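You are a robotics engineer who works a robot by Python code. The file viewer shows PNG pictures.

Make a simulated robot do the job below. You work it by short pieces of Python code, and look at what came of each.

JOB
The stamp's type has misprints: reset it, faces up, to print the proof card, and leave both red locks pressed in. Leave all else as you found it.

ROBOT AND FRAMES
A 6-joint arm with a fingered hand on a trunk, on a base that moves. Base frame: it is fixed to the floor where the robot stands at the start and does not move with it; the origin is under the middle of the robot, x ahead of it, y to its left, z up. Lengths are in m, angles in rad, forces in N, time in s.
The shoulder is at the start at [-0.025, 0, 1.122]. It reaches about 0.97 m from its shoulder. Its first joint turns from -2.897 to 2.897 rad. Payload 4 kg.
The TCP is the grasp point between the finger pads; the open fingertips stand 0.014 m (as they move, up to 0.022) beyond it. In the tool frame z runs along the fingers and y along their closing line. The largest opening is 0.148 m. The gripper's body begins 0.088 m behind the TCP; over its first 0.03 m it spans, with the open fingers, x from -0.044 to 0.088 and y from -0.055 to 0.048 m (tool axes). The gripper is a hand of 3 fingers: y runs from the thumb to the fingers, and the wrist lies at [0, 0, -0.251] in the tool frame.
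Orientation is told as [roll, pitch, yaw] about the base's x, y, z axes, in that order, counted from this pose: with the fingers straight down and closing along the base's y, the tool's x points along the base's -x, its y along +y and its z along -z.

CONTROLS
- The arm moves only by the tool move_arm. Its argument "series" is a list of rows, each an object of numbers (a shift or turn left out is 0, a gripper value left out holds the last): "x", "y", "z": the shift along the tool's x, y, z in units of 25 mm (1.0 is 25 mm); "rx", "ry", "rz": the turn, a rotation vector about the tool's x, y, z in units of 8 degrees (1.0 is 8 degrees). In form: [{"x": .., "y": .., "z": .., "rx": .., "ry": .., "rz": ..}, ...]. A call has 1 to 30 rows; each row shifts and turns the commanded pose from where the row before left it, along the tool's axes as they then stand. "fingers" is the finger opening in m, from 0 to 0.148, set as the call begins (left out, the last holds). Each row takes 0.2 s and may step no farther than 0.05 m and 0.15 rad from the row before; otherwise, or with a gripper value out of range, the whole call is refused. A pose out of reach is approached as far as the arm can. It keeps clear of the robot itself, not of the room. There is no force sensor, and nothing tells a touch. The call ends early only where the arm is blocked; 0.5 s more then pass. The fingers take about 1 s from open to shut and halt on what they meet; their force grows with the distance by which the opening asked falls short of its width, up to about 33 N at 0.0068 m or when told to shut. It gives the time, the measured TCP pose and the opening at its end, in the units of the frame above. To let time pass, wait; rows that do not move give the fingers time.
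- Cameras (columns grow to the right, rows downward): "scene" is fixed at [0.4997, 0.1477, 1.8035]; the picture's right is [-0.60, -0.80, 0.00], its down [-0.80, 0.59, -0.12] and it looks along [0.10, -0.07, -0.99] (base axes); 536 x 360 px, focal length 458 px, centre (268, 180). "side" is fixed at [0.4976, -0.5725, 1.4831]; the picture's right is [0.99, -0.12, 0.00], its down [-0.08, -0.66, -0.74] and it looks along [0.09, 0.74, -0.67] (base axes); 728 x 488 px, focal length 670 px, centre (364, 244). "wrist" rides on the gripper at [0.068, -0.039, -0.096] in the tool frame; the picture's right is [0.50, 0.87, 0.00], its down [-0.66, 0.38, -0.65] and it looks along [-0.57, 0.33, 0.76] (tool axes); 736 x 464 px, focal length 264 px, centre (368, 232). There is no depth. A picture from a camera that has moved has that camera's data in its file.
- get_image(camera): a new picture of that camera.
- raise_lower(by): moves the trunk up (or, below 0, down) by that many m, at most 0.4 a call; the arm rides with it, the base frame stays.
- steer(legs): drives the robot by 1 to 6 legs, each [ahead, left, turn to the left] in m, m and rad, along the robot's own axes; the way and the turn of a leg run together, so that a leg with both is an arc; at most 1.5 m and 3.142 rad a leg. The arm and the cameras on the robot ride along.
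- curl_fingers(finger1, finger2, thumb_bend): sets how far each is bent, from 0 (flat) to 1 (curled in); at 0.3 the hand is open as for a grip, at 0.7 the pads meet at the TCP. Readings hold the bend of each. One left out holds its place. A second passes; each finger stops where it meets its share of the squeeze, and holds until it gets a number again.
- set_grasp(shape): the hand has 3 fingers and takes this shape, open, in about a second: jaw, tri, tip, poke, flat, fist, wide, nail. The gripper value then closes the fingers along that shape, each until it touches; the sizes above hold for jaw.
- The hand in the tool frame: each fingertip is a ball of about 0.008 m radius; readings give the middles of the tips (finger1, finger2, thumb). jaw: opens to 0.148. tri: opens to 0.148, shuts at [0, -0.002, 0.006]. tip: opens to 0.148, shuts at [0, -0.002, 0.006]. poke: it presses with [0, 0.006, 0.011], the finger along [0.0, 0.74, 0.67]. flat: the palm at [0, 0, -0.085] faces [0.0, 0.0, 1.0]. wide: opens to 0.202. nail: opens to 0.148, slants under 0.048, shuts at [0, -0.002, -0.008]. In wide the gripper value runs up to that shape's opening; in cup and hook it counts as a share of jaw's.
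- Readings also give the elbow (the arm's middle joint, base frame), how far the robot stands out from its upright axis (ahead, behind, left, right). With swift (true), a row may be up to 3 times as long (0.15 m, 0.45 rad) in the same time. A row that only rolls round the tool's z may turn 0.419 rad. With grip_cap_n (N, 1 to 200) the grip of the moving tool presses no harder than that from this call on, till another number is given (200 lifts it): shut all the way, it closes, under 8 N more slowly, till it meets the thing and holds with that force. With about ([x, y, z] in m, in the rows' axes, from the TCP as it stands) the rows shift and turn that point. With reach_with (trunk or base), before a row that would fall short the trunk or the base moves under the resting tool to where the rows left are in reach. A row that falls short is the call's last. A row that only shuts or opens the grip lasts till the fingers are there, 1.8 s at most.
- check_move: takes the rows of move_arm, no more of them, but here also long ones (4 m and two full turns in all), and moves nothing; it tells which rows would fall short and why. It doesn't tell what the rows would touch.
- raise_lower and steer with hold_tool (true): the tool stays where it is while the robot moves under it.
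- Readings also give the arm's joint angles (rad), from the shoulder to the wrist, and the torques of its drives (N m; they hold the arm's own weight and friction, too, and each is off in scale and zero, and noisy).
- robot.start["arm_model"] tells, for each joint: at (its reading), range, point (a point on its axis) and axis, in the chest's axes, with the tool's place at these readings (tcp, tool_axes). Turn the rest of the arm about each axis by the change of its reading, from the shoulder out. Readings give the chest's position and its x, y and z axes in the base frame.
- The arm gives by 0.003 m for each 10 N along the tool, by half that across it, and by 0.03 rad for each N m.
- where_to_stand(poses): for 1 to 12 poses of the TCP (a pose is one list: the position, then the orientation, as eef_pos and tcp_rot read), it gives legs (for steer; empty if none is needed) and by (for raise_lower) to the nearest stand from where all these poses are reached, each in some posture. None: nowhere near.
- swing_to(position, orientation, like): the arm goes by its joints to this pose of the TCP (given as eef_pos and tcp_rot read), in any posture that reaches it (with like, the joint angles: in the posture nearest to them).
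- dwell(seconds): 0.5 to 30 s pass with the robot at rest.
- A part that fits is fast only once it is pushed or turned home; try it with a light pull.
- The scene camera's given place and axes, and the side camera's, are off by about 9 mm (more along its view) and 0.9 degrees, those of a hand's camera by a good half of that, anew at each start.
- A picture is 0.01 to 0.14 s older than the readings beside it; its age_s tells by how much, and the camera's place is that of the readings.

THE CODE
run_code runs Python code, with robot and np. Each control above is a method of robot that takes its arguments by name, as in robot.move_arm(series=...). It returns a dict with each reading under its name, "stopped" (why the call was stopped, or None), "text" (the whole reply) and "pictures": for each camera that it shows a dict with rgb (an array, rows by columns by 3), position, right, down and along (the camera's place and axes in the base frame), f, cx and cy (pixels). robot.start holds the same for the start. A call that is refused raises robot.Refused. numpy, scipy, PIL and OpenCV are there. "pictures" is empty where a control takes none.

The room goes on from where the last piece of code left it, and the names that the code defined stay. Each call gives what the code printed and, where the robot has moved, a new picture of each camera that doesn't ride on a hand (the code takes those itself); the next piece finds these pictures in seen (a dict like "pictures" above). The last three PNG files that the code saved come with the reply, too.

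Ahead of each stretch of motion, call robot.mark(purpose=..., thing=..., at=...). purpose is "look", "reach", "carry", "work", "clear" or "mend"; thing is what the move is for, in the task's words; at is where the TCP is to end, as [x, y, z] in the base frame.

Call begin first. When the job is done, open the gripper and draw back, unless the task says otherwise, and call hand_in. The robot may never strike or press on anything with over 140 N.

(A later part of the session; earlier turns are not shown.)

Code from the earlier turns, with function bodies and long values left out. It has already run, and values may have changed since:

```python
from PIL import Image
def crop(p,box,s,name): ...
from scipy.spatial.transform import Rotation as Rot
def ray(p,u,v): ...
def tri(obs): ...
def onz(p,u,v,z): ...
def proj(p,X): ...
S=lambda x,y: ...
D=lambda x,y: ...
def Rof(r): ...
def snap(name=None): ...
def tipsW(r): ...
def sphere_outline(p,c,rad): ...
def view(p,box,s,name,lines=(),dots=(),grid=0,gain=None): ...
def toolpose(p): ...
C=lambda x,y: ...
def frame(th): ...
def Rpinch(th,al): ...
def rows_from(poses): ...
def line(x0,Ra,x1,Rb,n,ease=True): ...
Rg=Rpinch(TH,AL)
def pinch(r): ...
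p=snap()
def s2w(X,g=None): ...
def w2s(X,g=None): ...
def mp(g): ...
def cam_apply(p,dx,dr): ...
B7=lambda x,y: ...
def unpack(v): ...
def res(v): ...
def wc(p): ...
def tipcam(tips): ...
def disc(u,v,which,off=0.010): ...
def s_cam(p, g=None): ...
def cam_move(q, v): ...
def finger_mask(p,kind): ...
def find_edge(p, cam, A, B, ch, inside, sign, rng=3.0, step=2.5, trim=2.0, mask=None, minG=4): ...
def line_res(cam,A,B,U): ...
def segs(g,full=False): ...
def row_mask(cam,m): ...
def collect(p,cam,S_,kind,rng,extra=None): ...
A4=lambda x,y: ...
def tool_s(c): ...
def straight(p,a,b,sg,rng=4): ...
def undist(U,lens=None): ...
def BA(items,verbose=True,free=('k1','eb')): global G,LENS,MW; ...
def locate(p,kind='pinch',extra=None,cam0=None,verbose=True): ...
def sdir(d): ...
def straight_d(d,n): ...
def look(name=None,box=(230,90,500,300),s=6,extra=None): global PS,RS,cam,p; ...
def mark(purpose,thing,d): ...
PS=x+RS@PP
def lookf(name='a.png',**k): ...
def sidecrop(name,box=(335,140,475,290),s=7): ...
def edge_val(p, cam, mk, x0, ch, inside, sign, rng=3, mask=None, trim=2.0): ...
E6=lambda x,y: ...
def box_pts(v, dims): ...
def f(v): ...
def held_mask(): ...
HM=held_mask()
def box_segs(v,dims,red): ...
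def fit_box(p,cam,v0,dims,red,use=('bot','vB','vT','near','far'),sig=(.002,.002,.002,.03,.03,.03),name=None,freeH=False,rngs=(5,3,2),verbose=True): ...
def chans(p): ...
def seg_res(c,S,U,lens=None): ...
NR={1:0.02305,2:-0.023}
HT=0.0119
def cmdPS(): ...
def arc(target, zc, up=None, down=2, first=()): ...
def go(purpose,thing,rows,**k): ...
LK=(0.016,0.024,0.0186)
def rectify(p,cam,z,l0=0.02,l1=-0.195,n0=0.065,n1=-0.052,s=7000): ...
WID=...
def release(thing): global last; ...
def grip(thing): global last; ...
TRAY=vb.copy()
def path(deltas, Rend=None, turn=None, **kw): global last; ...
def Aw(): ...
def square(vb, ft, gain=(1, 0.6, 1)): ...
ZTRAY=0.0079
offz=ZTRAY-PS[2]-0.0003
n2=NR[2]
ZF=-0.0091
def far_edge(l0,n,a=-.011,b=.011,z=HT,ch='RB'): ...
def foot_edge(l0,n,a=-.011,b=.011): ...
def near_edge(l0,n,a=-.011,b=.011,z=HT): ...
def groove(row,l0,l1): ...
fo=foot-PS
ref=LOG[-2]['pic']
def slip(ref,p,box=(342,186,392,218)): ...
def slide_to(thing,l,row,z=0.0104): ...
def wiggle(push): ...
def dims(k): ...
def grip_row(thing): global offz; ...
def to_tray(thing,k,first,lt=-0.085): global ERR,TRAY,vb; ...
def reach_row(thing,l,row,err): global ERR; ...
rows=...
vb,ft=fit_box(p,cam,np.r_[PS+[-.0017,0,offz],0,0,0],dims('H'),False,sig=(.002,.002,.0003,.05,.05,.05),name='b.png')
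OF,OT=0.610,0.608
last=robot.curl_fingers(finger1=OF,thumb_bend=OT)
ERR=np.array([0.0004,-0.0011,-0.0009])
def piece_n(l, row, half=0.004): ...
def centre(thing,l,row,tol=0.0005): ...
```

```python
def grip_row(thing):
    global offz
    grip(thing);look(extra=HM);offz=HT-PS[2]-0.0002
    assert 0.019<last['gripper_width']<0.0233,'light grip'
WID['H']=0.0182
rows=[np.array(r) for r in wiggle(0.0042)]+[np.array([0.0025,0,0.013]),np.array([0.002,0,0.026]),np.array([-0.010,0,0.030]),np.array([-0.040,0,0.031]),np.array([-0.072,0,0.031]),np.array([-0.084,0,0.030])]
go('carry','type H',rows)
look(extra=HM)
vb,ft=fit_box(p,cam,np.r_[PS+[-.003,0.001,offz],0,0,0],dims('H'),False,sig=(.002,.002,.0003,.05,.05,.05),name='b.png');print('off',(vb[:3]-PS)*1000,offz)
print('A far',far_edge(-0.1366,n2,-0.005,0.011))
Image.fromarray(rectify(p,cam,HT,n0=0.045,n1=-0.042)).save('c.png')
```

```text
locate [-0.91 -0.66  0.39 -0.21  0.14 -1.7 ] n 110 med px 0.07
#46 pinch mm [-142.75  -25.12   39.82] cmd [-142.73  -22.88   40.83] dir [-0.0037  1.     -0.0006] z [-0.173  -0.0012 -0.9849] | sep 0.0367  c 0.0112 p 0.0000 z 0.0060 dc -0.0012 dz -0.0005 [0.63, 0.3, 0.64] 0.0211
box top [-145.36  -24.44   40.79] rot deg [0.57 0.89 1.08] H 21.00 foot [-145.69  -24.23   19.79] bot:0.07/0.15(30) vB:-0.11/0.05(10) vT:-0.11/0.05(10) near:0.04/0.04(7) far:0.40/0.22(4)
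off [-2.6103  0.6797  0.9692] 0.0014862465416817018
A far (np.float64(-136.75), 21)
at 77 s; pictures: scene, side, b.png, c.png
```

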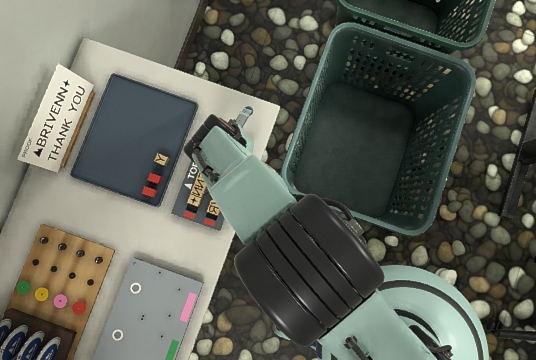

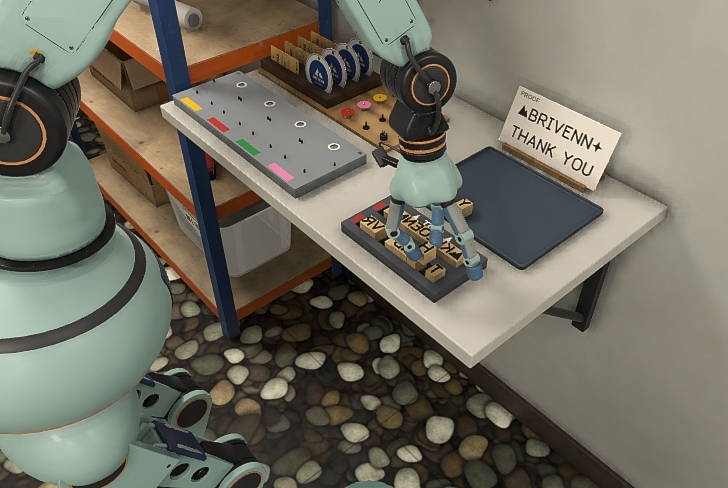

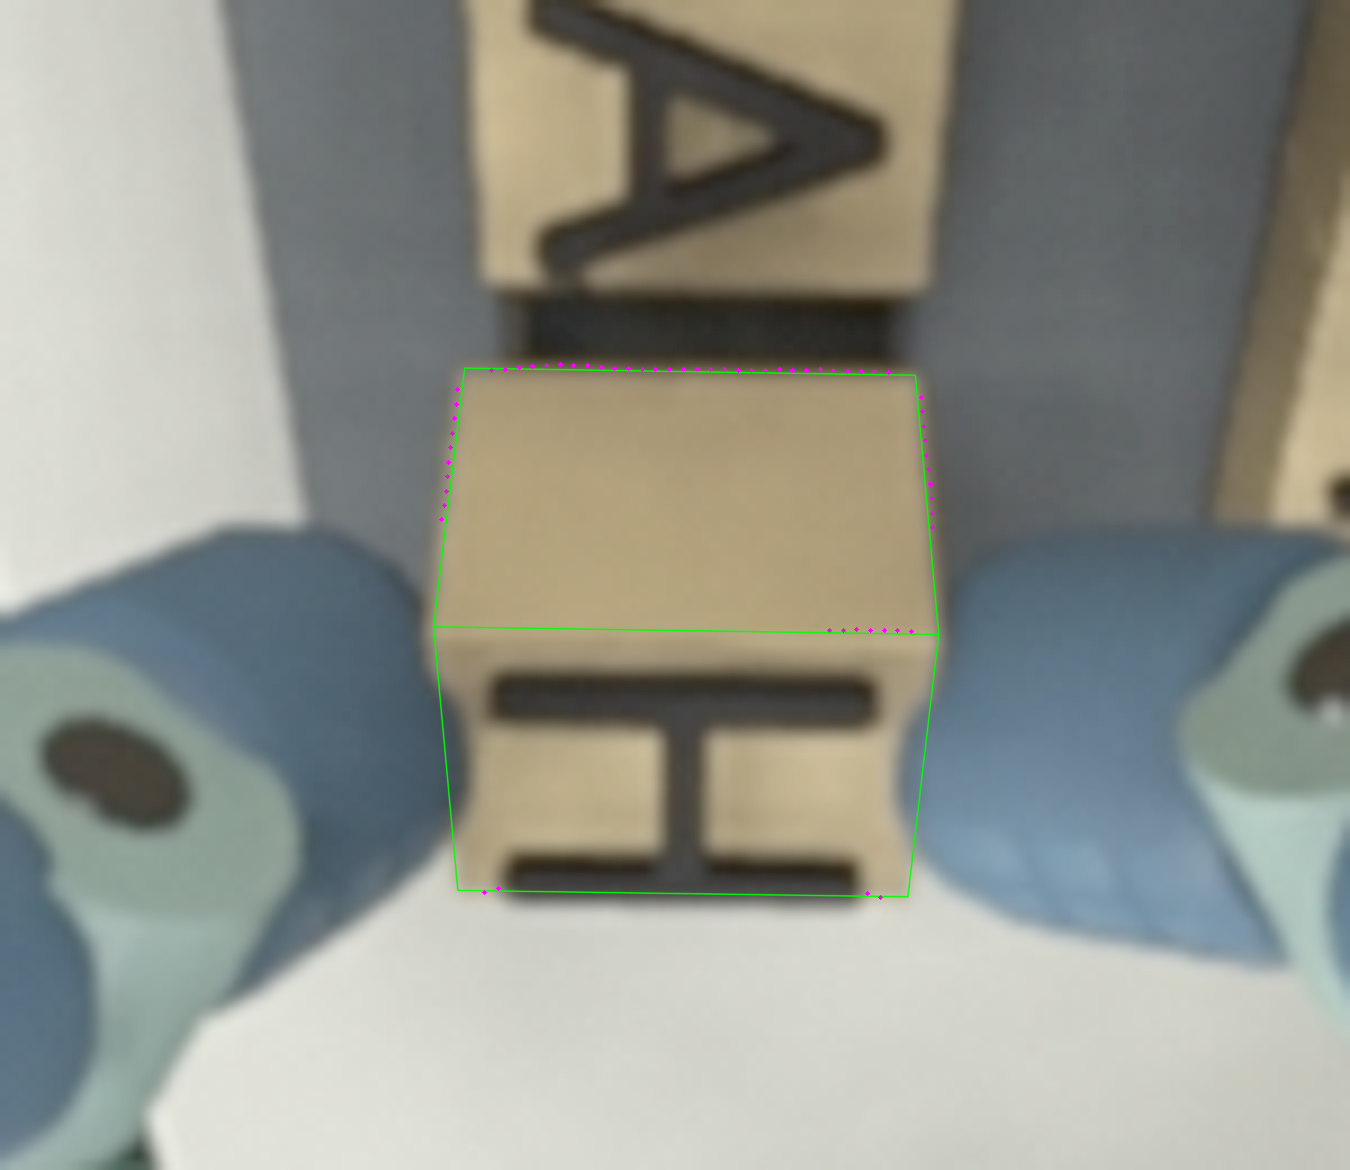

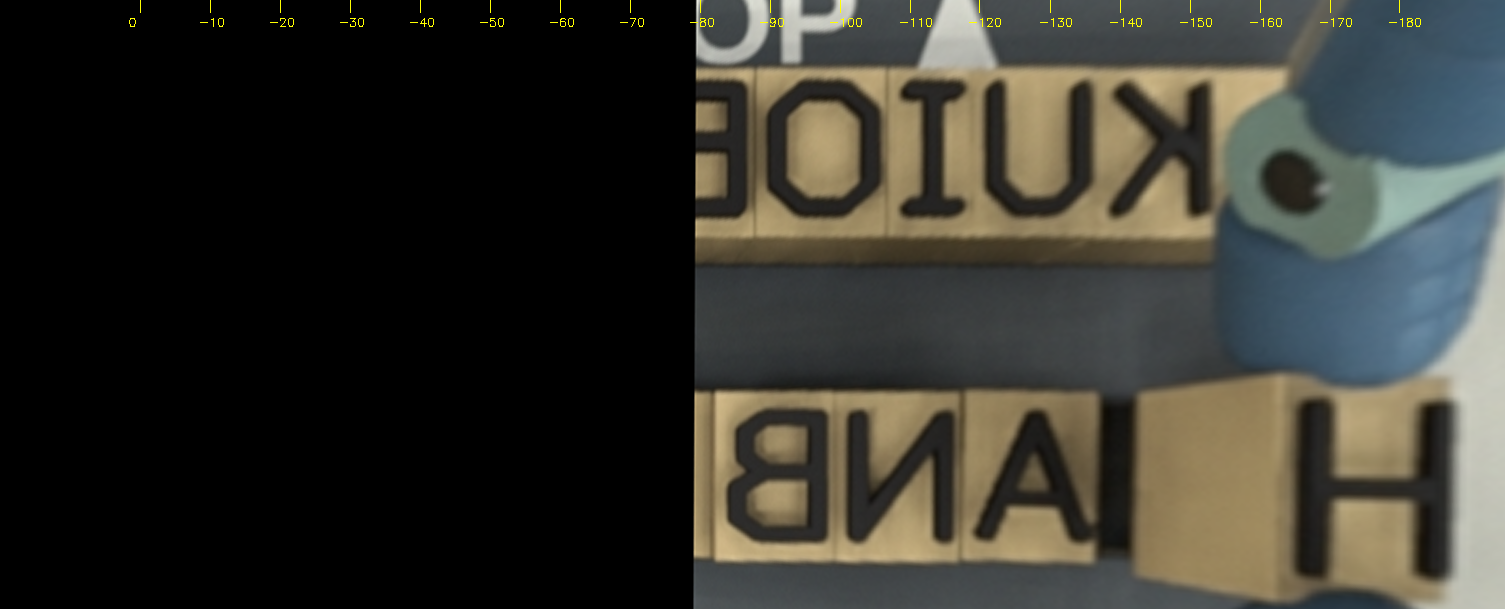

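```python
def hover_fit(k):
    global vb,ft,fo,ref
    look(extra=HM)
    vb,ft=fit_box(p,cam,np.r_[PS+fo+[0,0,0.021],0,0,0],dims(k),False,sig=(.0005,.001,.0002,.015,.015,.015),name='b.png',use=('bot','vB','vT','near'))
    print('act-cmd',(PS-cmdPS())*1000,'foot pred',(PS+fo)*1000)
    fo=(ft+PS+fo)/2-PS;ref=p
Rq,fo,Mq=square(vb,ft)
d=np.array([-0.1470,n2,0.0148])-(PS+fo);print(d)
go('carry','type H',[d*[.7,.7,.4],d*[1,1,.8],d],Rend=Rq,turn=(0,2))
hover_fit('H');print('A far',far_edge(-0.1366,n2,-0.005,0.011))
```

```text
[-0.0015  0.0014 -0.005 ]
locate [-0.69 -1.23 -0.1  -0.6   0.01 -0.56] n 111 med px 0.07
#47 pinch mm [-144.55  -22.46   35.58] cmd [-144.25  -21.5    35.87] dir [ 0.0205  0.9997 -0.0118] z [-0.1629 -0.0083 -0.9866] | sep 0.0367  c 0.0112 p 0.0000 z 0.0060 dc -0.0012 dz -0.0005 [0.63, 0.3, 0.64] 0.0211
box top [-147.03  -21.77   36.71] rot deg [0.07 0.64 0.01] H 21.00 foot [-147.26  -21.74   15.71] bot:0.02/0.09(30) vB:-0.11/0.04(10) vT:-0.09/0.05(10) near:-0.00/0.06(9)
act-cmd [-0.2996 -0.9604 -0.298 ] foot pred [-147.2832  -21.7218   15.5147]
A far (np.float64(-136.76), 21)
at 77 s; pictures: scene, side, b.png
```

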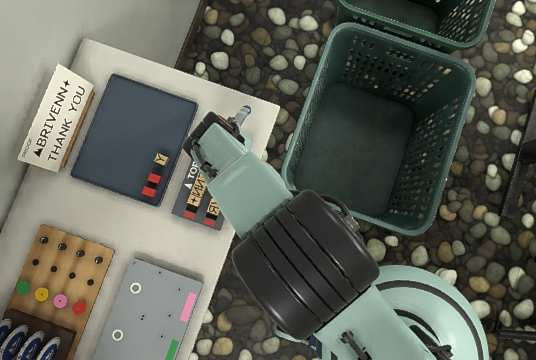

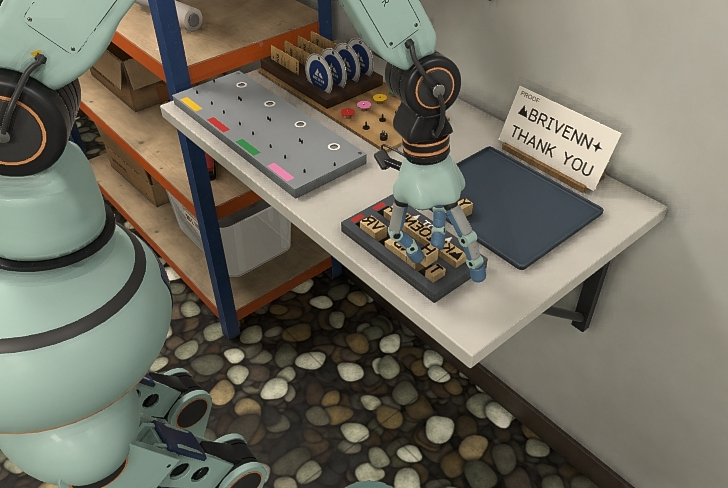

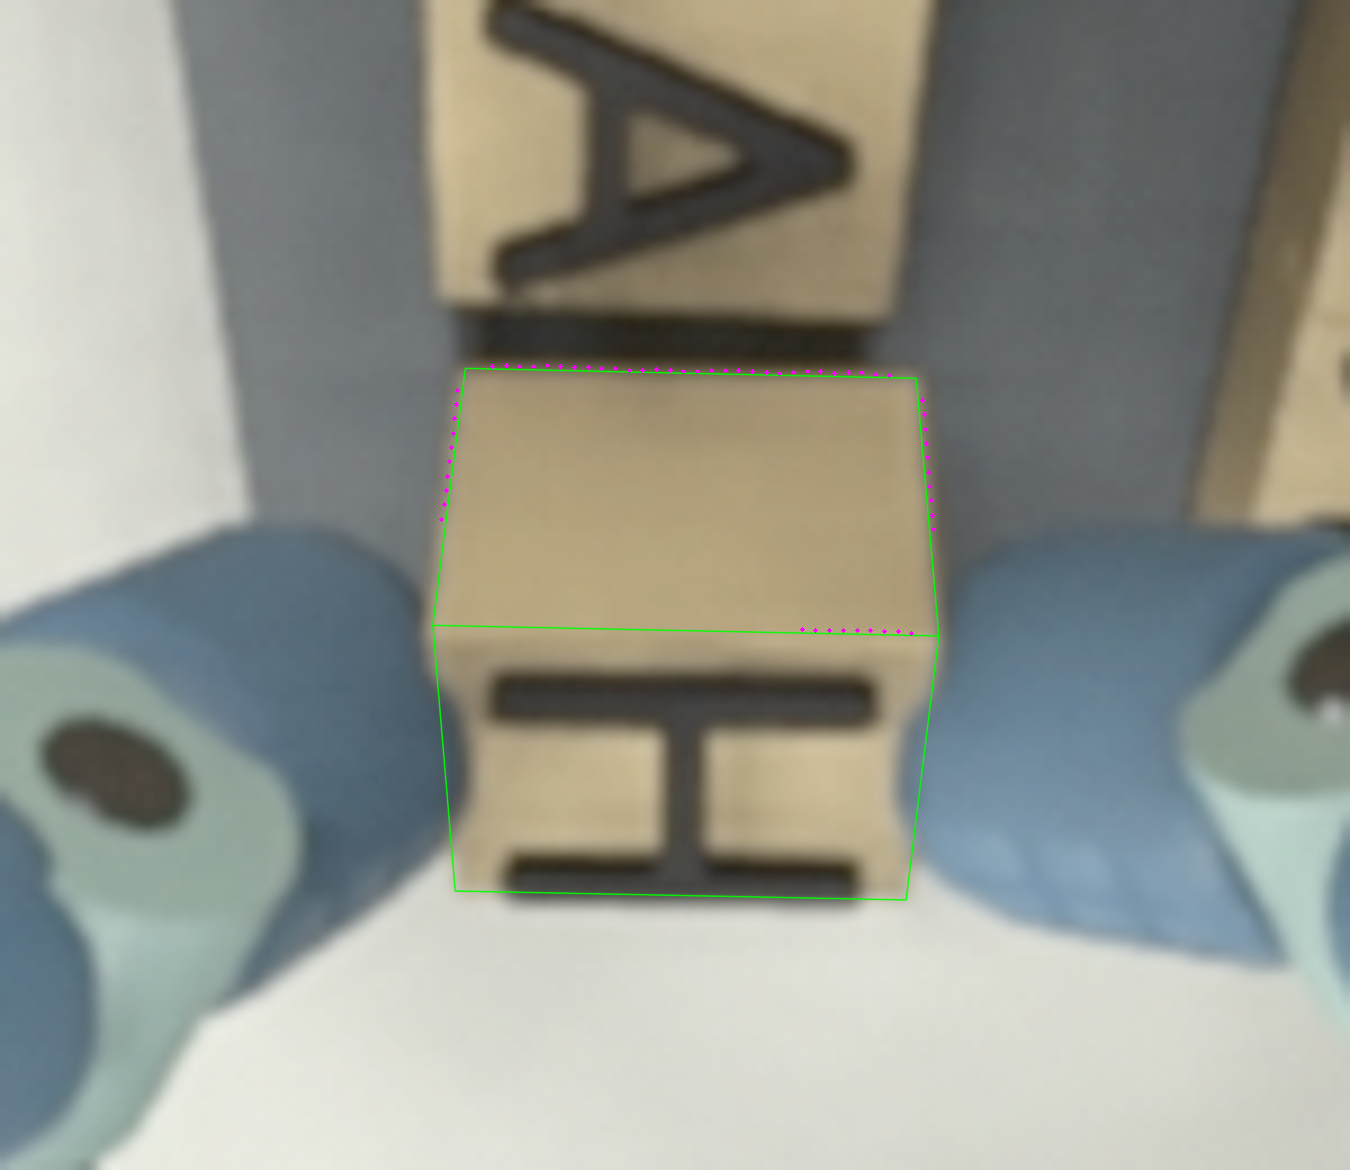

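```python
def between(thing,lc,row):
    d=np.array([lc,NR[row],0.0022])-(PS+fo);d[1]-=0.0001;print('d',d*1000)
    go('carry',thing,[d*[1,1,0.12 if abs(d[0])>0.0006 else 0.3],d*[1,1,0.55],d*[1,1,0.85],d])
    look(extra=HM);print('act-cmd',(PS-cmdPS())*1000,'foot pred',(PS+fo)*1000)
    dd=slip(ref,p);view(p,(270,90,460,260),6,'a.png',gain=0.7)
    assert dd is not None and np.abs(dd).max()<1.0,'shifted'
def seat(thing,lc,row,ladj=0.0):
    d=np.array([lc,NR[row],ZF+0.0001])-(PS+fo);d[0]=0.5*d[0]+ladj;print('d',d*1000)
    e=abs(d[1])>0.0004;dn=np.array([0,-0.0003,0])
    go('carry',thing,[d*[.3,1,0.08 if e else 0.25],d*[.6,1,0.5]+dn*.5,d*[1,1,0.85]+dn,d+dn])
    look(extra=HM);print('act-cmd',(PS-cmdPS())*1000,'foot pred',(PS+fo)*1000)
    dd=slip(ref,p);view(p,(270,90,460,260),6,'a.png',gain=0.7)
    assert dd is not None and np.abs(dd).max()<2.5 and (PS+fo)[2]<ZF+0.0012,'not seated'
    release(thing);look(extra=HM);view(p,(230,90,500,300),5,'a.png',gain=0.8)
    Image.fromarray(rectify(p,cam,HT,n0=0.045,n1=-0.042)).save('c.png')
between('type H',-0.1471,2)
assert abs((PS+fo)[1]-n2)<0.0011
seat('type H',-0.1474,2)
```

```text
d [  0.1737  -1.3666 -13.4121]
locate [-0.85 -0.71 -0.39 -1.08 -0.94 -0.19] n 163 med px 0.06
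#48 pinch mm [-143.87  -23.02   22.11] cmd [-144.07  -22.87   22.46] dir [ 0.0189  0.9998 -0.0119] z [-0.1619 -0.0087 -0.9868] | sep 0.0367  c 0.0112 p 0.0000 z 0.0060 dc -0.0012 dz -0.0005 [0.63, 0.3, 0.64] 0.0211
act-cmd [ 0.2074 -0.1531 -0.3532] foot pred [-146.593   -22.2927    2.1448]
slip px [0.03 0.02] deg 0.02 cc 0.990
d [ -0.4035  -0.7073 -11.1448]
locate [-0.45 -0.57  0.22 -0.81  0.27 -1.67] n 143 med px 0.06
#49 pinch mm [-144.26  -24.44   11.16] cmd [-144.48  -23.87   11.32] dir [ 0.019   0.9998 -0.0117] z [-0.1625 -0.0084 -0.9867] | sep 0.0362  c 0.0108 p -0.0002 z 0.0060 dc -0.0022 dz -0.0005 [0.63, 0.3, 0.64] 0.0214
act-cmd [ 0.2123 -0.5627 -0.1538] foot pred [-146.9916  -23.7096   -8.8007]
slip px [0.23 0.44] deg 0.58 cc 0.913
locate [-0.46 -0.62  0.18 -0.48  0.12 -1.92] n 147 med px 0.05
#50 pinch mm [-144.28  -24.43   11.32] cmd [-144.48  -23.87   11.32] dir [ 0.0192  0.9998 -0.0113] z [-0.1625 -0.008  -0.9867] | sep 0.0441  c 0.0126 p -0.0017 z 0.0060 dc -0.0022 dz 0.0004 [0.62, 0.3, 0.6] 0.0292
at 81 s; pictures: scene, side, a.png, c.png
```

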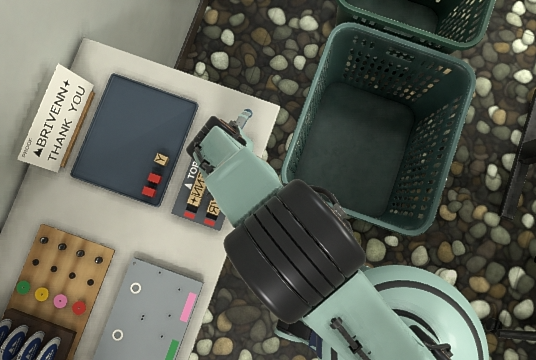

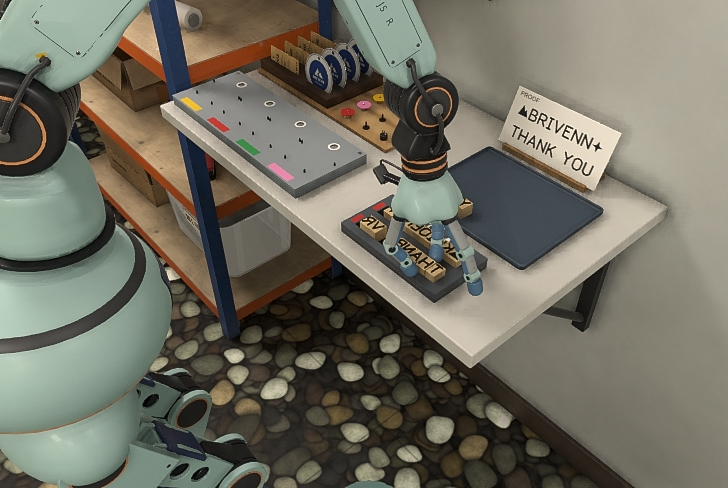

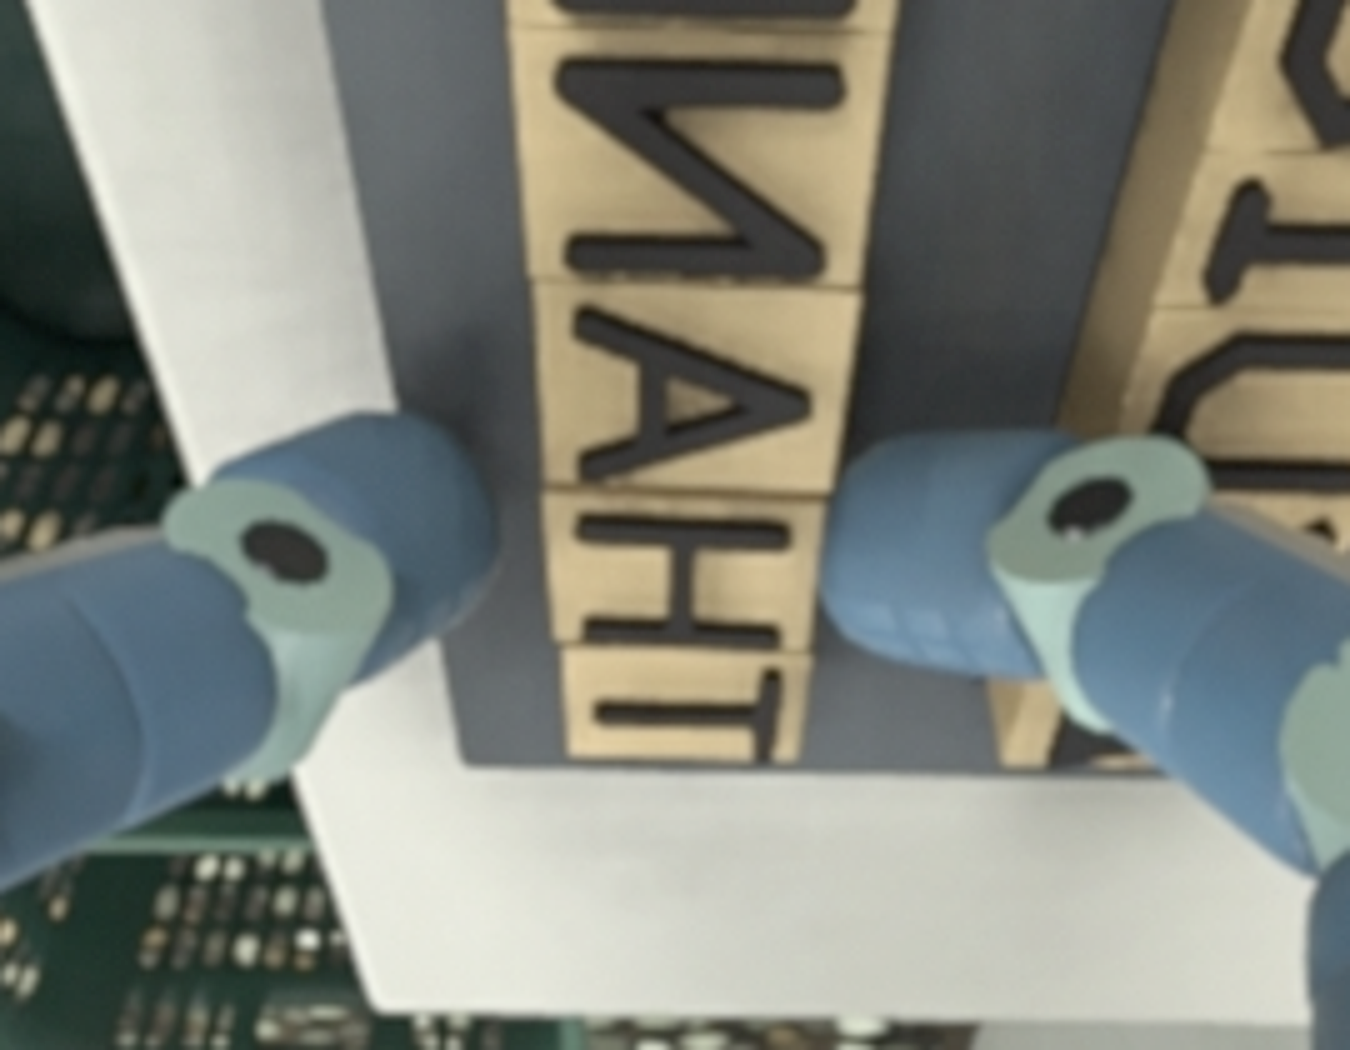

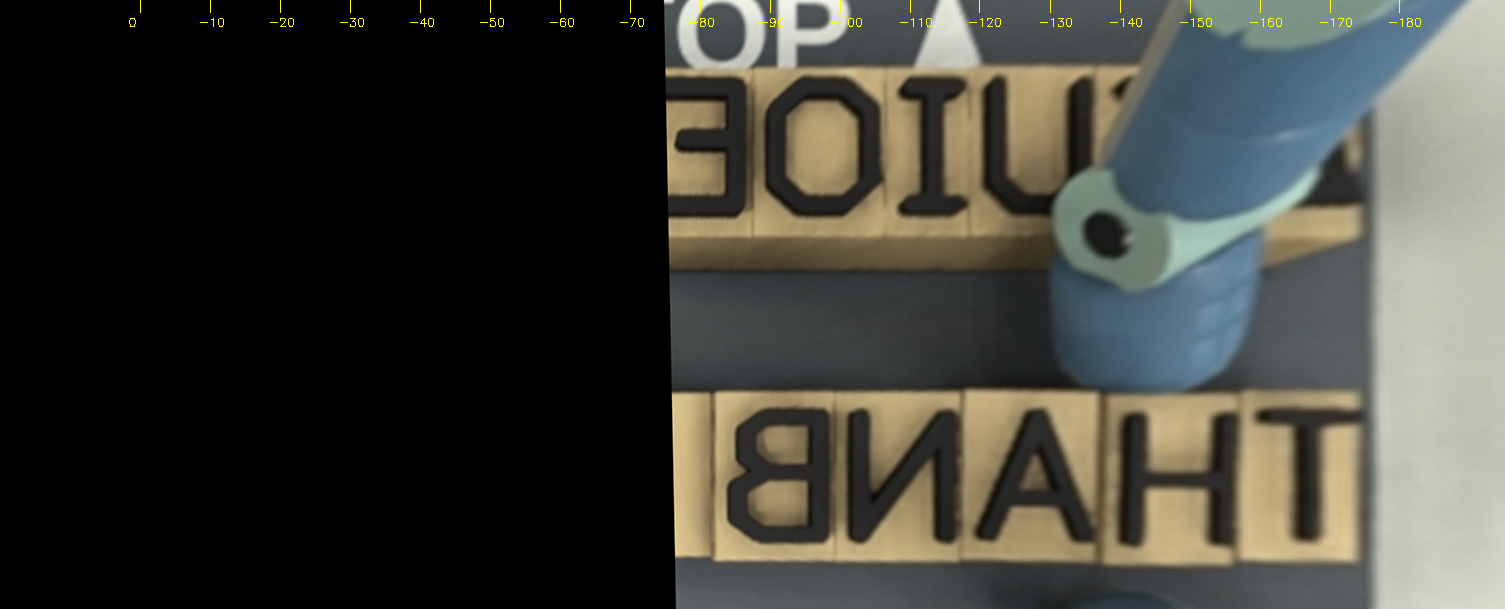

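```python
def reach_tray(thing,V,k,red=False,first=((0,0.001,0.003),),err=(0.0003,-0.0011,-0.0012),ztop=None):
    global ERR,vb
    ERR=np.array(err);A=Aw();ztop=ZTRAY if ztop is None else ztop
    Rq=A.T@Rot.from_rotvec([0,0,V[5]]).as_matrix()@A@Rg
    go('reach',thing,arc(np.r_[V[0]+0.0010,V[1]+0.0004,ztop-0.0016],0.026,down=3,first=first),Rend=Rq,turn=(3,6))
    look(extra=HM);print('act-cmd',(PS-cmdPS())*1000)
    vb,ft=fit_box(p,cam,V,LK if red else dims(k),red,use=('bot','vB','vT','near','far','tB','tT'),sig=(.003,.003,.003,.003,.003,.05),name='b.png');print('off',(vb[:3]-PS)*1000)
def centre_tray(thing,ztop=None):
    ztop=ZTRAY if ztop is None else ztop
    d=np.array([vb[0]+0.0010,vb[1]+0.0001,ztop-0.0016])-PS
    if abs(d[1])>0.0007 or abs(d[0])>0.0016 or abs(d[2])>0.0014: go('reach',thing,[d]);print('centred by',d*1000)
reach_tray('type Y',TRAY,'Y')
sidecrop('c.png',box=(330,160,500,300),s=7)
```

```text
locate [-1.19 -0.04 -0.94 -0.35  1.13  3.71] n 68 med px 0.13
#51 pinch mm [-85.22 123.57   7.18] cmd [-84.75 124.29   7.5 ] dir [-0.0758  0.9971  0.    ] z [-0.176  -0.0133 -0.9843] | sep 0.0449  c 0.0129 p -0.0013 z 0.0060 dc -0.0017 dz 0.0004 [0.61, 0.3, 0.6] 0.0294
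act-cmd [-0.4745 -0.7172 -0.3218]
box top [-85.55 122.62   8.27] rot deg [ 0.02 -0.13  4.01] H 21.00 foot [-85.5  122.63 -12.73] bot:0.07/0.08(31) vB:0.04/0.12(11) vT:-0.02/0.10(11) near:0.03/0.05(35) far:0.14/0.15(30) tB:-0.22/0.10(17) tT:-0.19/0.05(17)
off [-0.3304 -0.9485  1.0891]
at 84 s; pictures: scene, side, b.png, c.png
```

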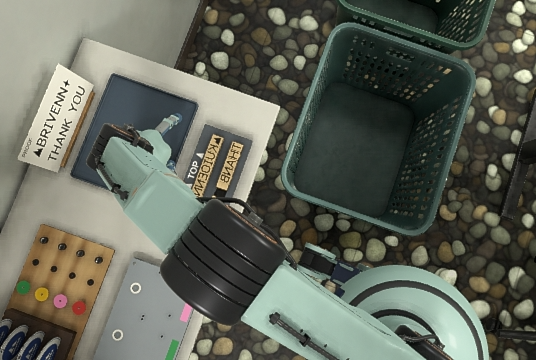

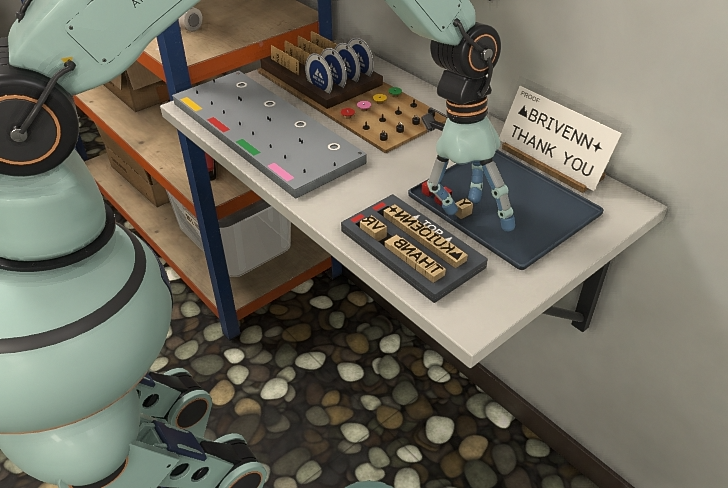

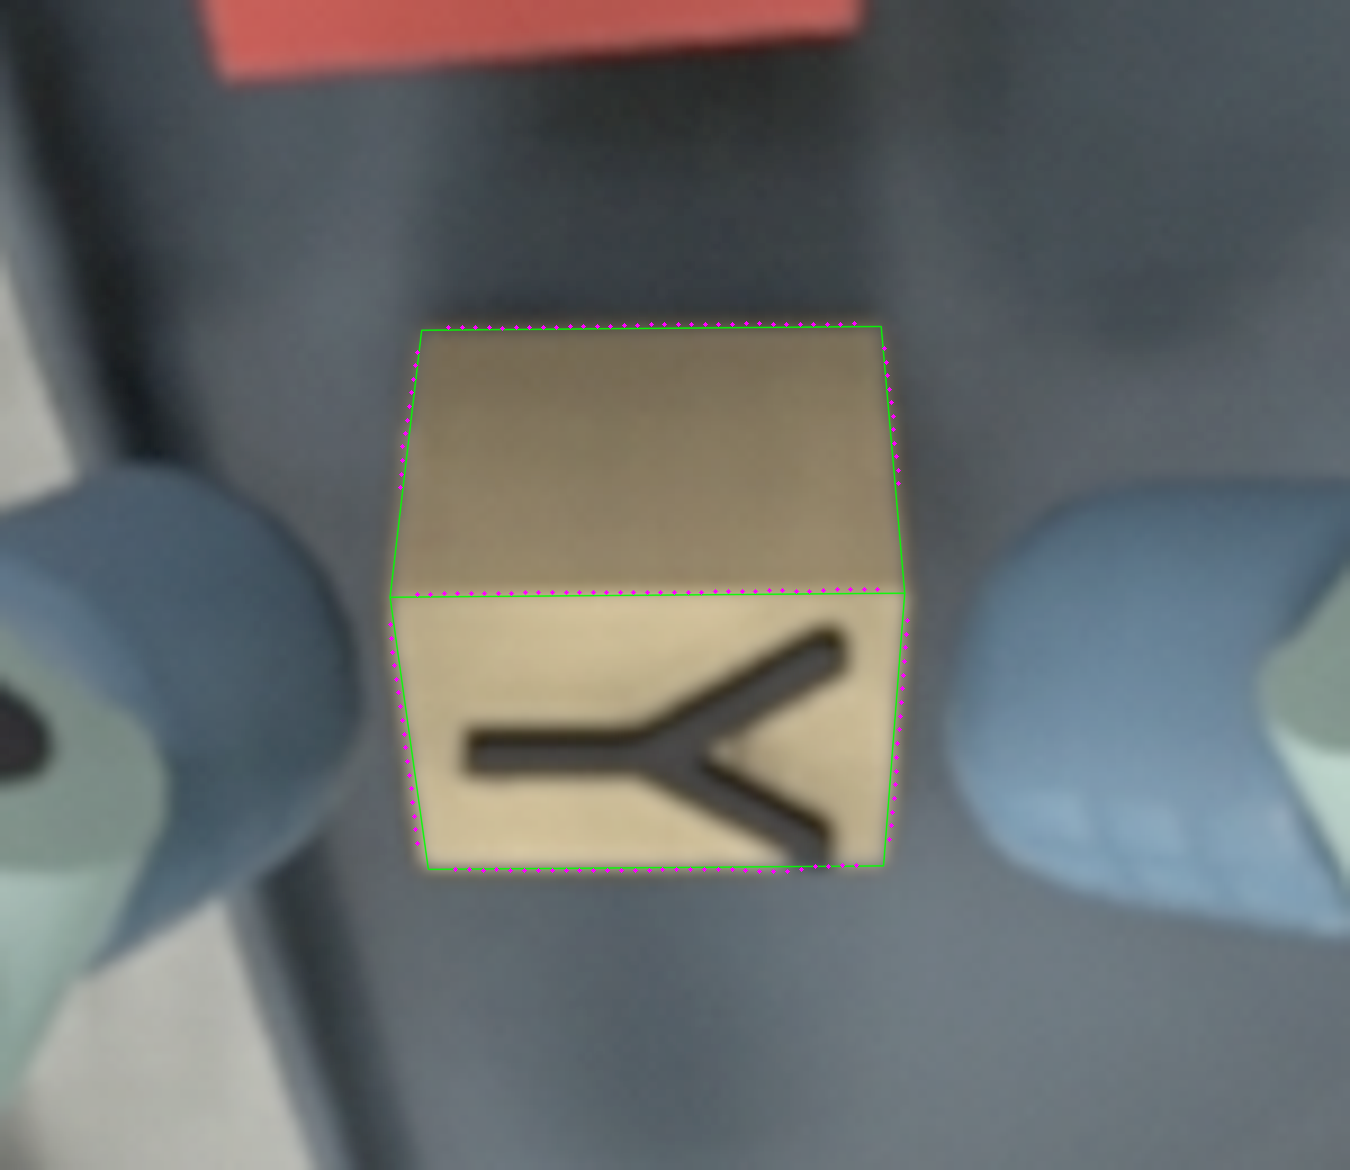

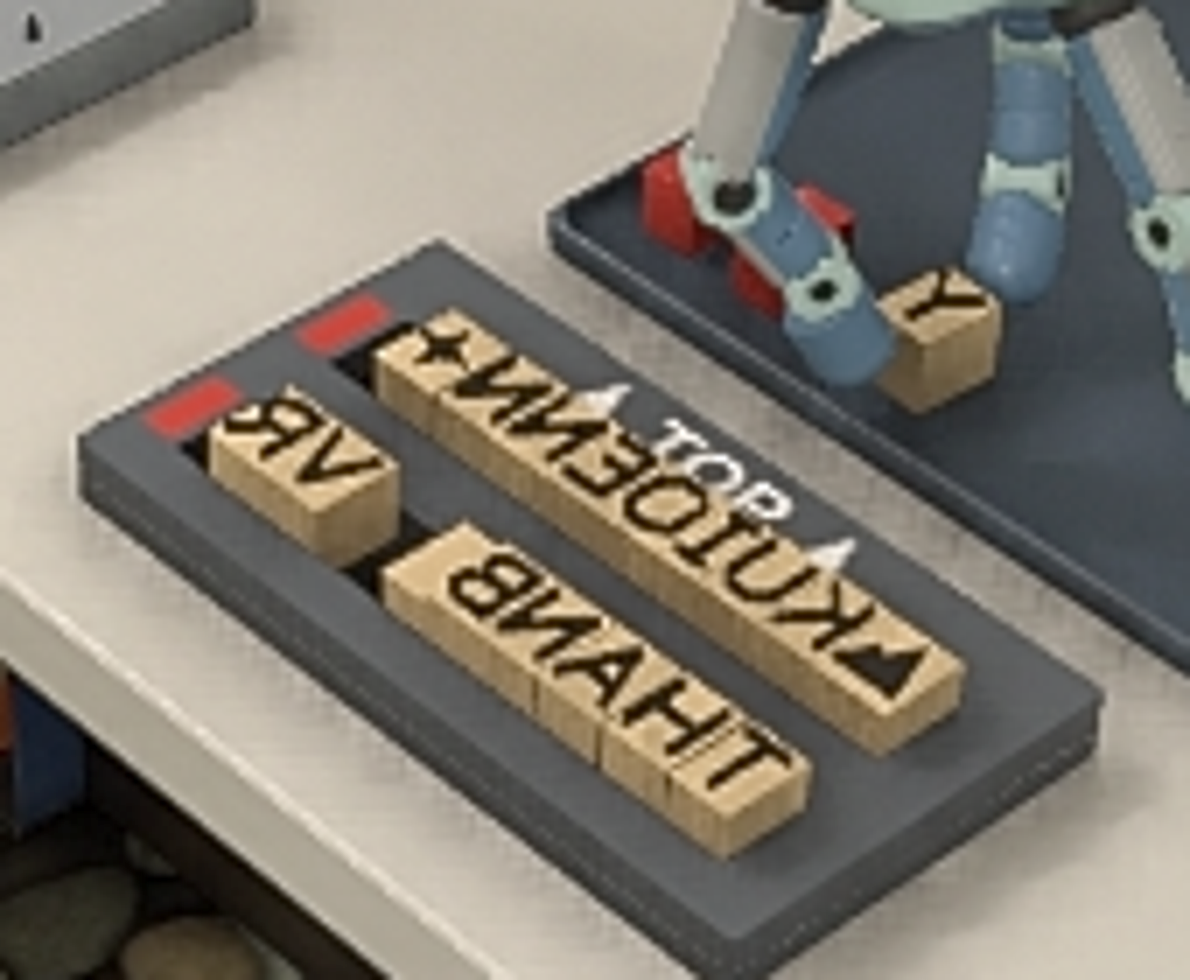

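```python
def from_tray(thing,k,lc,row):
    global offz,ERR,vb,ft,fo
    yaw=vb[5]
    grip(thing);look(extra=HM);offz=ZTRAY-PS[2]-0.0002
    assert 0.019<last['gripper_width']<0.0235,'light grip'
    vb,ft=fit_box(p,cam,np.r_[vb[0]-0.001,PS[1],ZTRAY,0,0,yaw],dims(k),False,sig=(.002,.002,.0003,.05,.05,.05));print('off',(vb[:3]-PS)*1000)
    Rq,fo,Mq=square(vb,ft)
    ERR=np.array([0.0005,-0.0006,-0.0005])
    go('carry',thing,arc(np.array([lc,NR[row],0.0185])-fo,0.041,down=1),Rend=Rq,turn=(2,6))
    look(extra=HM);print('act-cmd',(PS-cmdPS())*1000)
    vb,ft=fit_box(p,cam,np.r_[PS+fo+[0,0,0.021],0,0,0],dims(k),False,sig=(.002,.002,.0003,.04,.04,.04),name='b.png',use=('bot','vB','vT','near'));print('off',(vb[:3]-PS)*1000,offz)
    Image.fromarray(rectify(p,cam,HT,n0=0.045,n1=-0.042)).save('c.png')
from_tray('type Y','Y',-0.058,2)
print('V far',far_edge(-0.047,n2))
```

```text
locate [-1.31 -0.17 -0.93 -0.22  2.02  4.56] n 68 med px 0.16
#52 pinch mm [-85.42 123.27   7.35] cmd [-84.75 124.29   7.5 ] dir [-0.0767  0.9971  0.0005] z [-0.1767 -0.0131 -0.9842] | sep 0.0369  c 0.0096 p -0.0004 z 0.0067 dc -0.0010 dz 0.0018 [0.63, 0.3, 0.63] 0.0212
box top [-88.07 123.75   7.95] rot deg [-0.48 -0.21  5.43] H 21.00 foot [-87.99 123.58 -13.05] bot:0.06/0.10(30) vB:-0.12/0.09(11) vT:-0.17/0.11(11) near:0.07/0.18(34) far:0.07/0.25(30)
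off [-2.6525  0.4821  0.606 ]
locate [-1.28  0.17  0.58  0.7  -1.37 -1.34] n 199 med px 0.07
#53 pinch mm [-55.19 -23.12  39.1 ] cmd [-55.94 -23.12  39.38] dir [0.0226 0.9997 0.0101] z [-0.1761  0.0139 -0.9843] | sep 0.0365  c 0.0096 p -0.0006 z 0.0056 dc -0.0010 dz -0.0004 [0.63, 0.3, 0.63] 0.0214
act-cmd [ 0.7433  0.006  -0.2877]
box top [-57.5  -22.52  40.14] rot deg [0.66 0.82 0.56] H 21.00 foot [-57.8  -22.28  19.15] bot:0.00/0.13(30) vB:-0.06/0.06(10) vT:-0.08/0.05(10) near:-0.00/0.41(19)
off [-2.3063  0.5966  1.0478] 0.00035320124811274534
V far (np.float64(-47.91), 27)
at 88 s; pictures: scene, side, b.png, c.png
```

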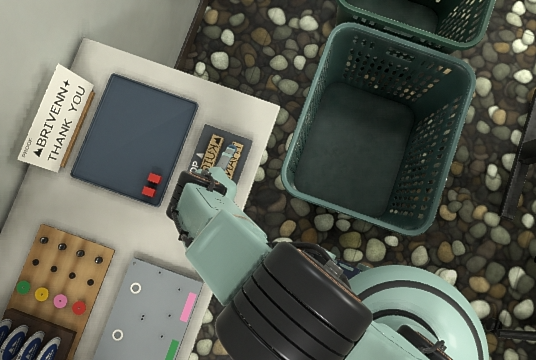

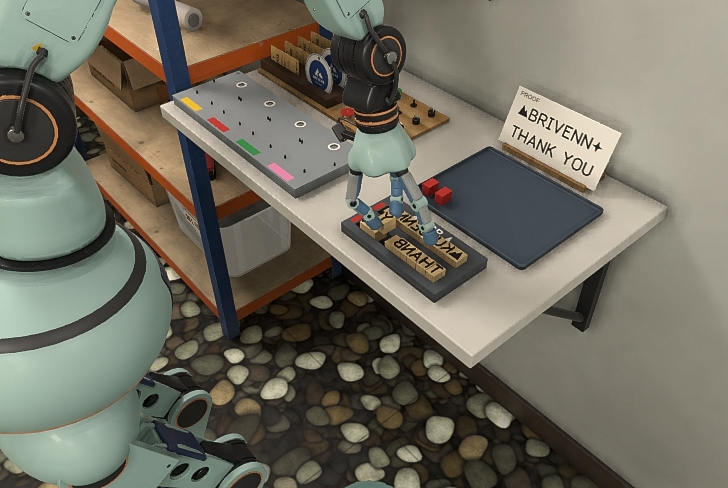

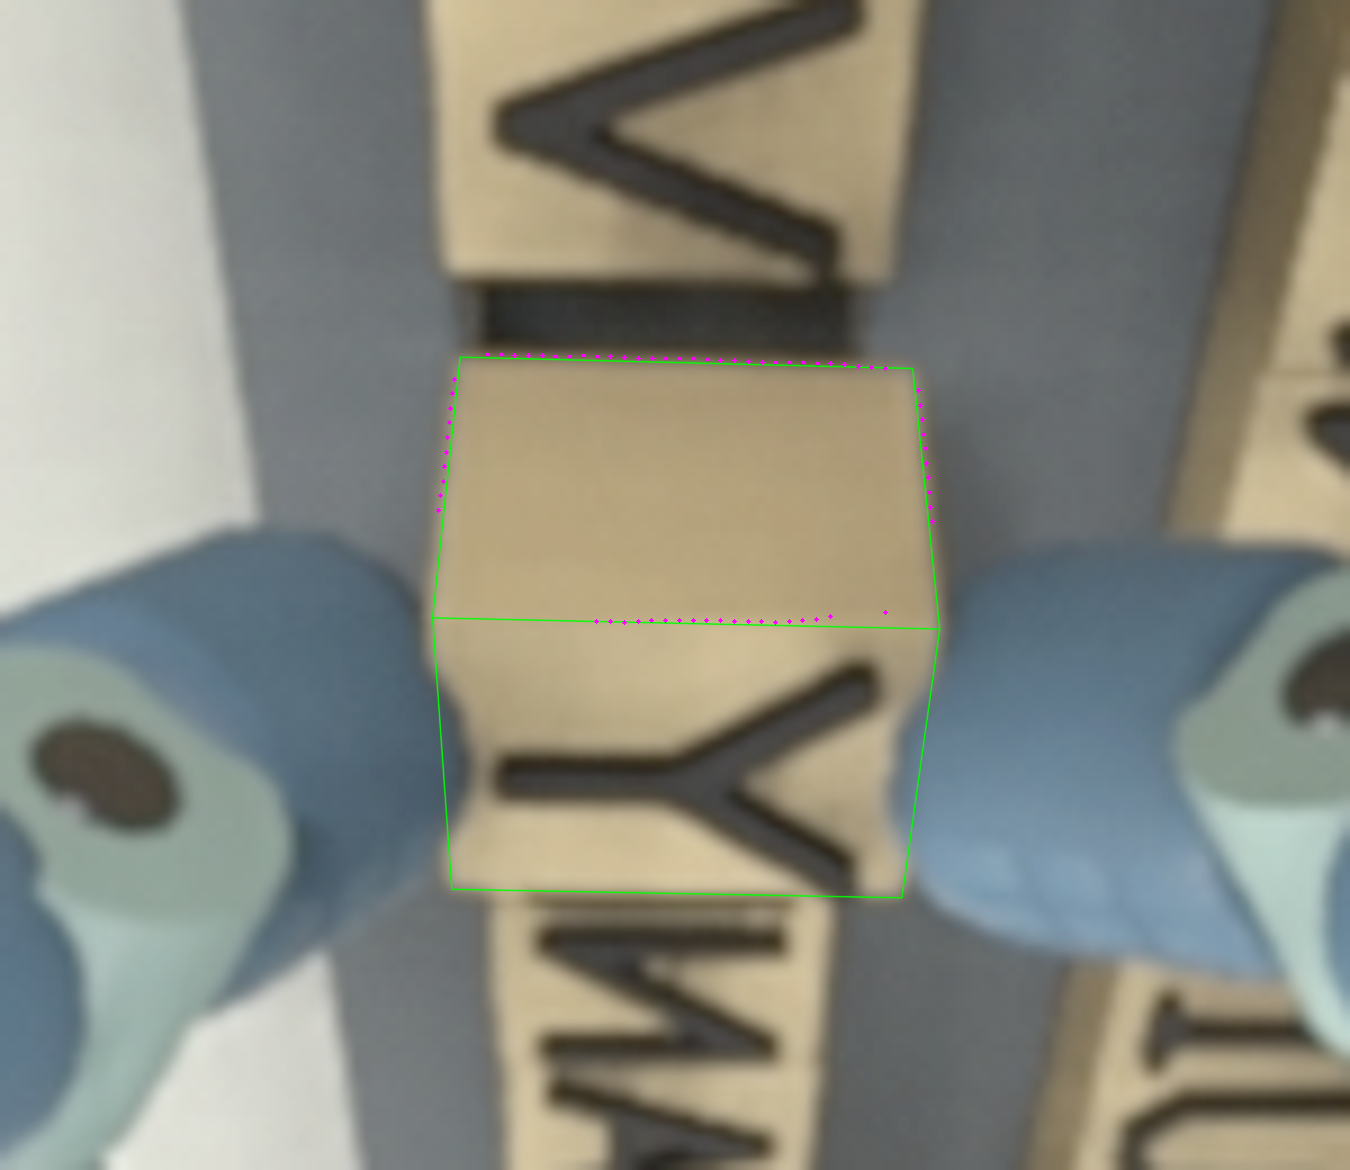

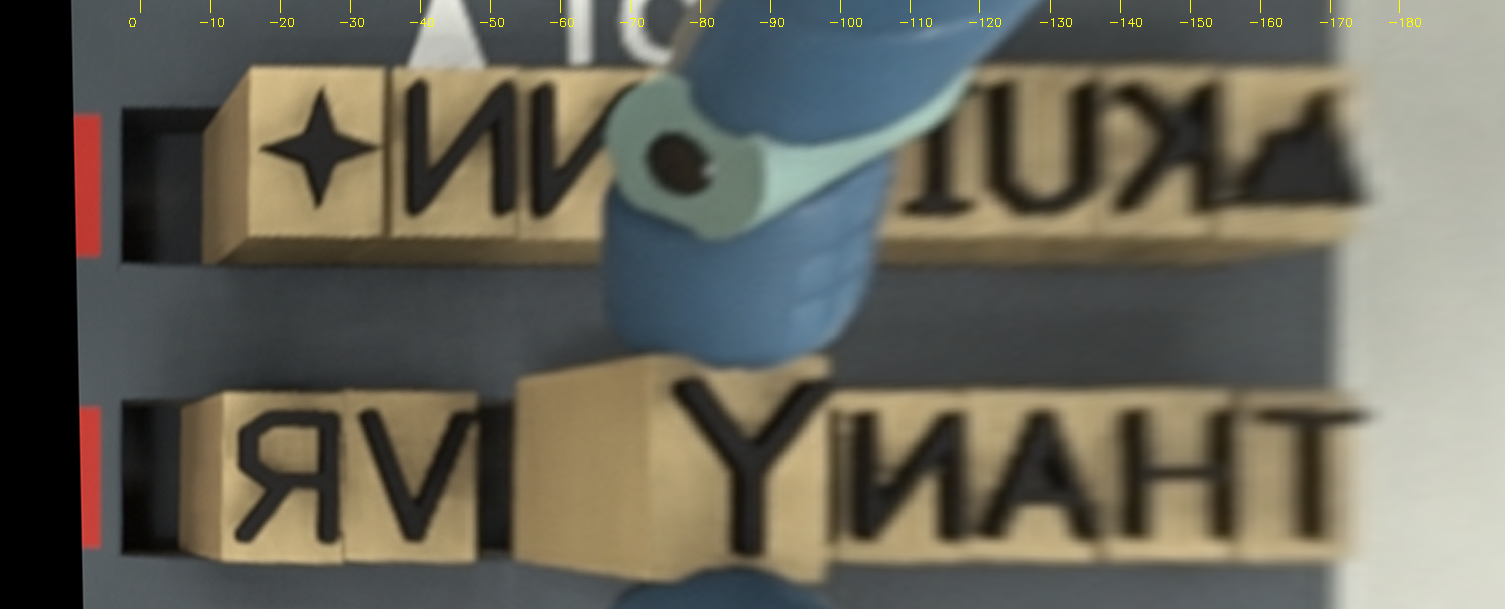

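```python
def seat(thing,lc,row,ladj=0.0):
    d=np.array([lc,NR[row],ZF+0.0001])-(PS+fo);d[0]=0.5*d[0]+ladj;print('d',d*1000)
    e=abs(d[1])>0.0004
    go('carry',thing,[d*[.3,1,0.08 if e else 0.25],d*[.6,1,0.5],d*[1,1,0.85],d])
    look(extra=HM);print('act-cmd',(PS-cmdPS())*1000,'foot pred',(PS+fo)*1000)
    dd=slip(ref,p);view(p,(270,90,460,260),6,'a.png',gain=0.7)
    assert dd is not None and np.abs(dd).max()<1.5 and (PS+fo)[2]<ZF+0.0012,'not seated'
    release(thing);look(extra=HM);view(p,(230,90,500,300),5,'a.png',gain=0.8)
    Image.fromarray(rectify(p,cam,HT,n0=0.045,n1=-0.042)).save('c.png')
fo=ft-PS;ref=p
between('type Y',-0.0586,2)
assert abs((PS+fo)[1]-n2)<0.0011
seat('type Y',-0.0588,2)
```

```text
d [ -0.7978  -0.8178 -16.9468]
locate [-0.4  -0.39 -0.93 -0.15  0.47 -1.36] n 232 med px 0.07
#54 pinch mm [-56.26 -23.9   21.91] cmd [-56.73 -23.94  22.44] dir [0.0232 0.9997 0.0091] z [-0.1764  0.0131 -0.9842] | sep 0.0365  c 0.0096 p -0.0006 z 0.0056 dc -0.0010 dz -0.0004 [0.63, 0.3, 0.63] 0.0214
act-cmd [ 0.4785  0.0423 -0.5248] foot pred [-58.8647 -23.0638   1.9629]
slip px [0.04 0.05] deg -0.02 cc 0.991
d [  0.0324   0.0638 -10.9629]
locate [-0.43 -0.25 -0.79  0.07 -0.32 -0.71] n 261 med px 0.07
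#55 pinch mm [-55.27 -24.11  11.73] cmd [-56.7  -23.88  11.47] dir [0.0235 0.9997 0.0096] z [-0.1762  0.0136 -0.9843] | sep 0.0365  c 0.0096 p -0.0006 z 0.0056 dc -0.0010 dz -0.0004 [0.63, 0.3, 0.63] 0.0214
act-cmd [ 1.4351 -0.2315  0.259 ] foot pred [-57.8758 -23.2738  -8.2163]
slip px [0.01 0.18] deg 0.45 cc 0.954
locate [-0.42 -0.22 -0.77  0.66 -0.4  -0.55] n 267 med px 0.06
#56 pinch mm [-55.33 -24.13  11.84] cmd [-56.7  -23.88  11.47] dir [0.0229 0.9997 0.0103] z [-0.176   0.0142 -0.9843] | sep 0.0431  c 0.0127 p -0.0015 z 0.0063 dc -0.0039 dz -0.0001 [0.62, 0.3, 0.6] 0.0281
at 91 s; pictures: scene, side, a.png, c.png
```

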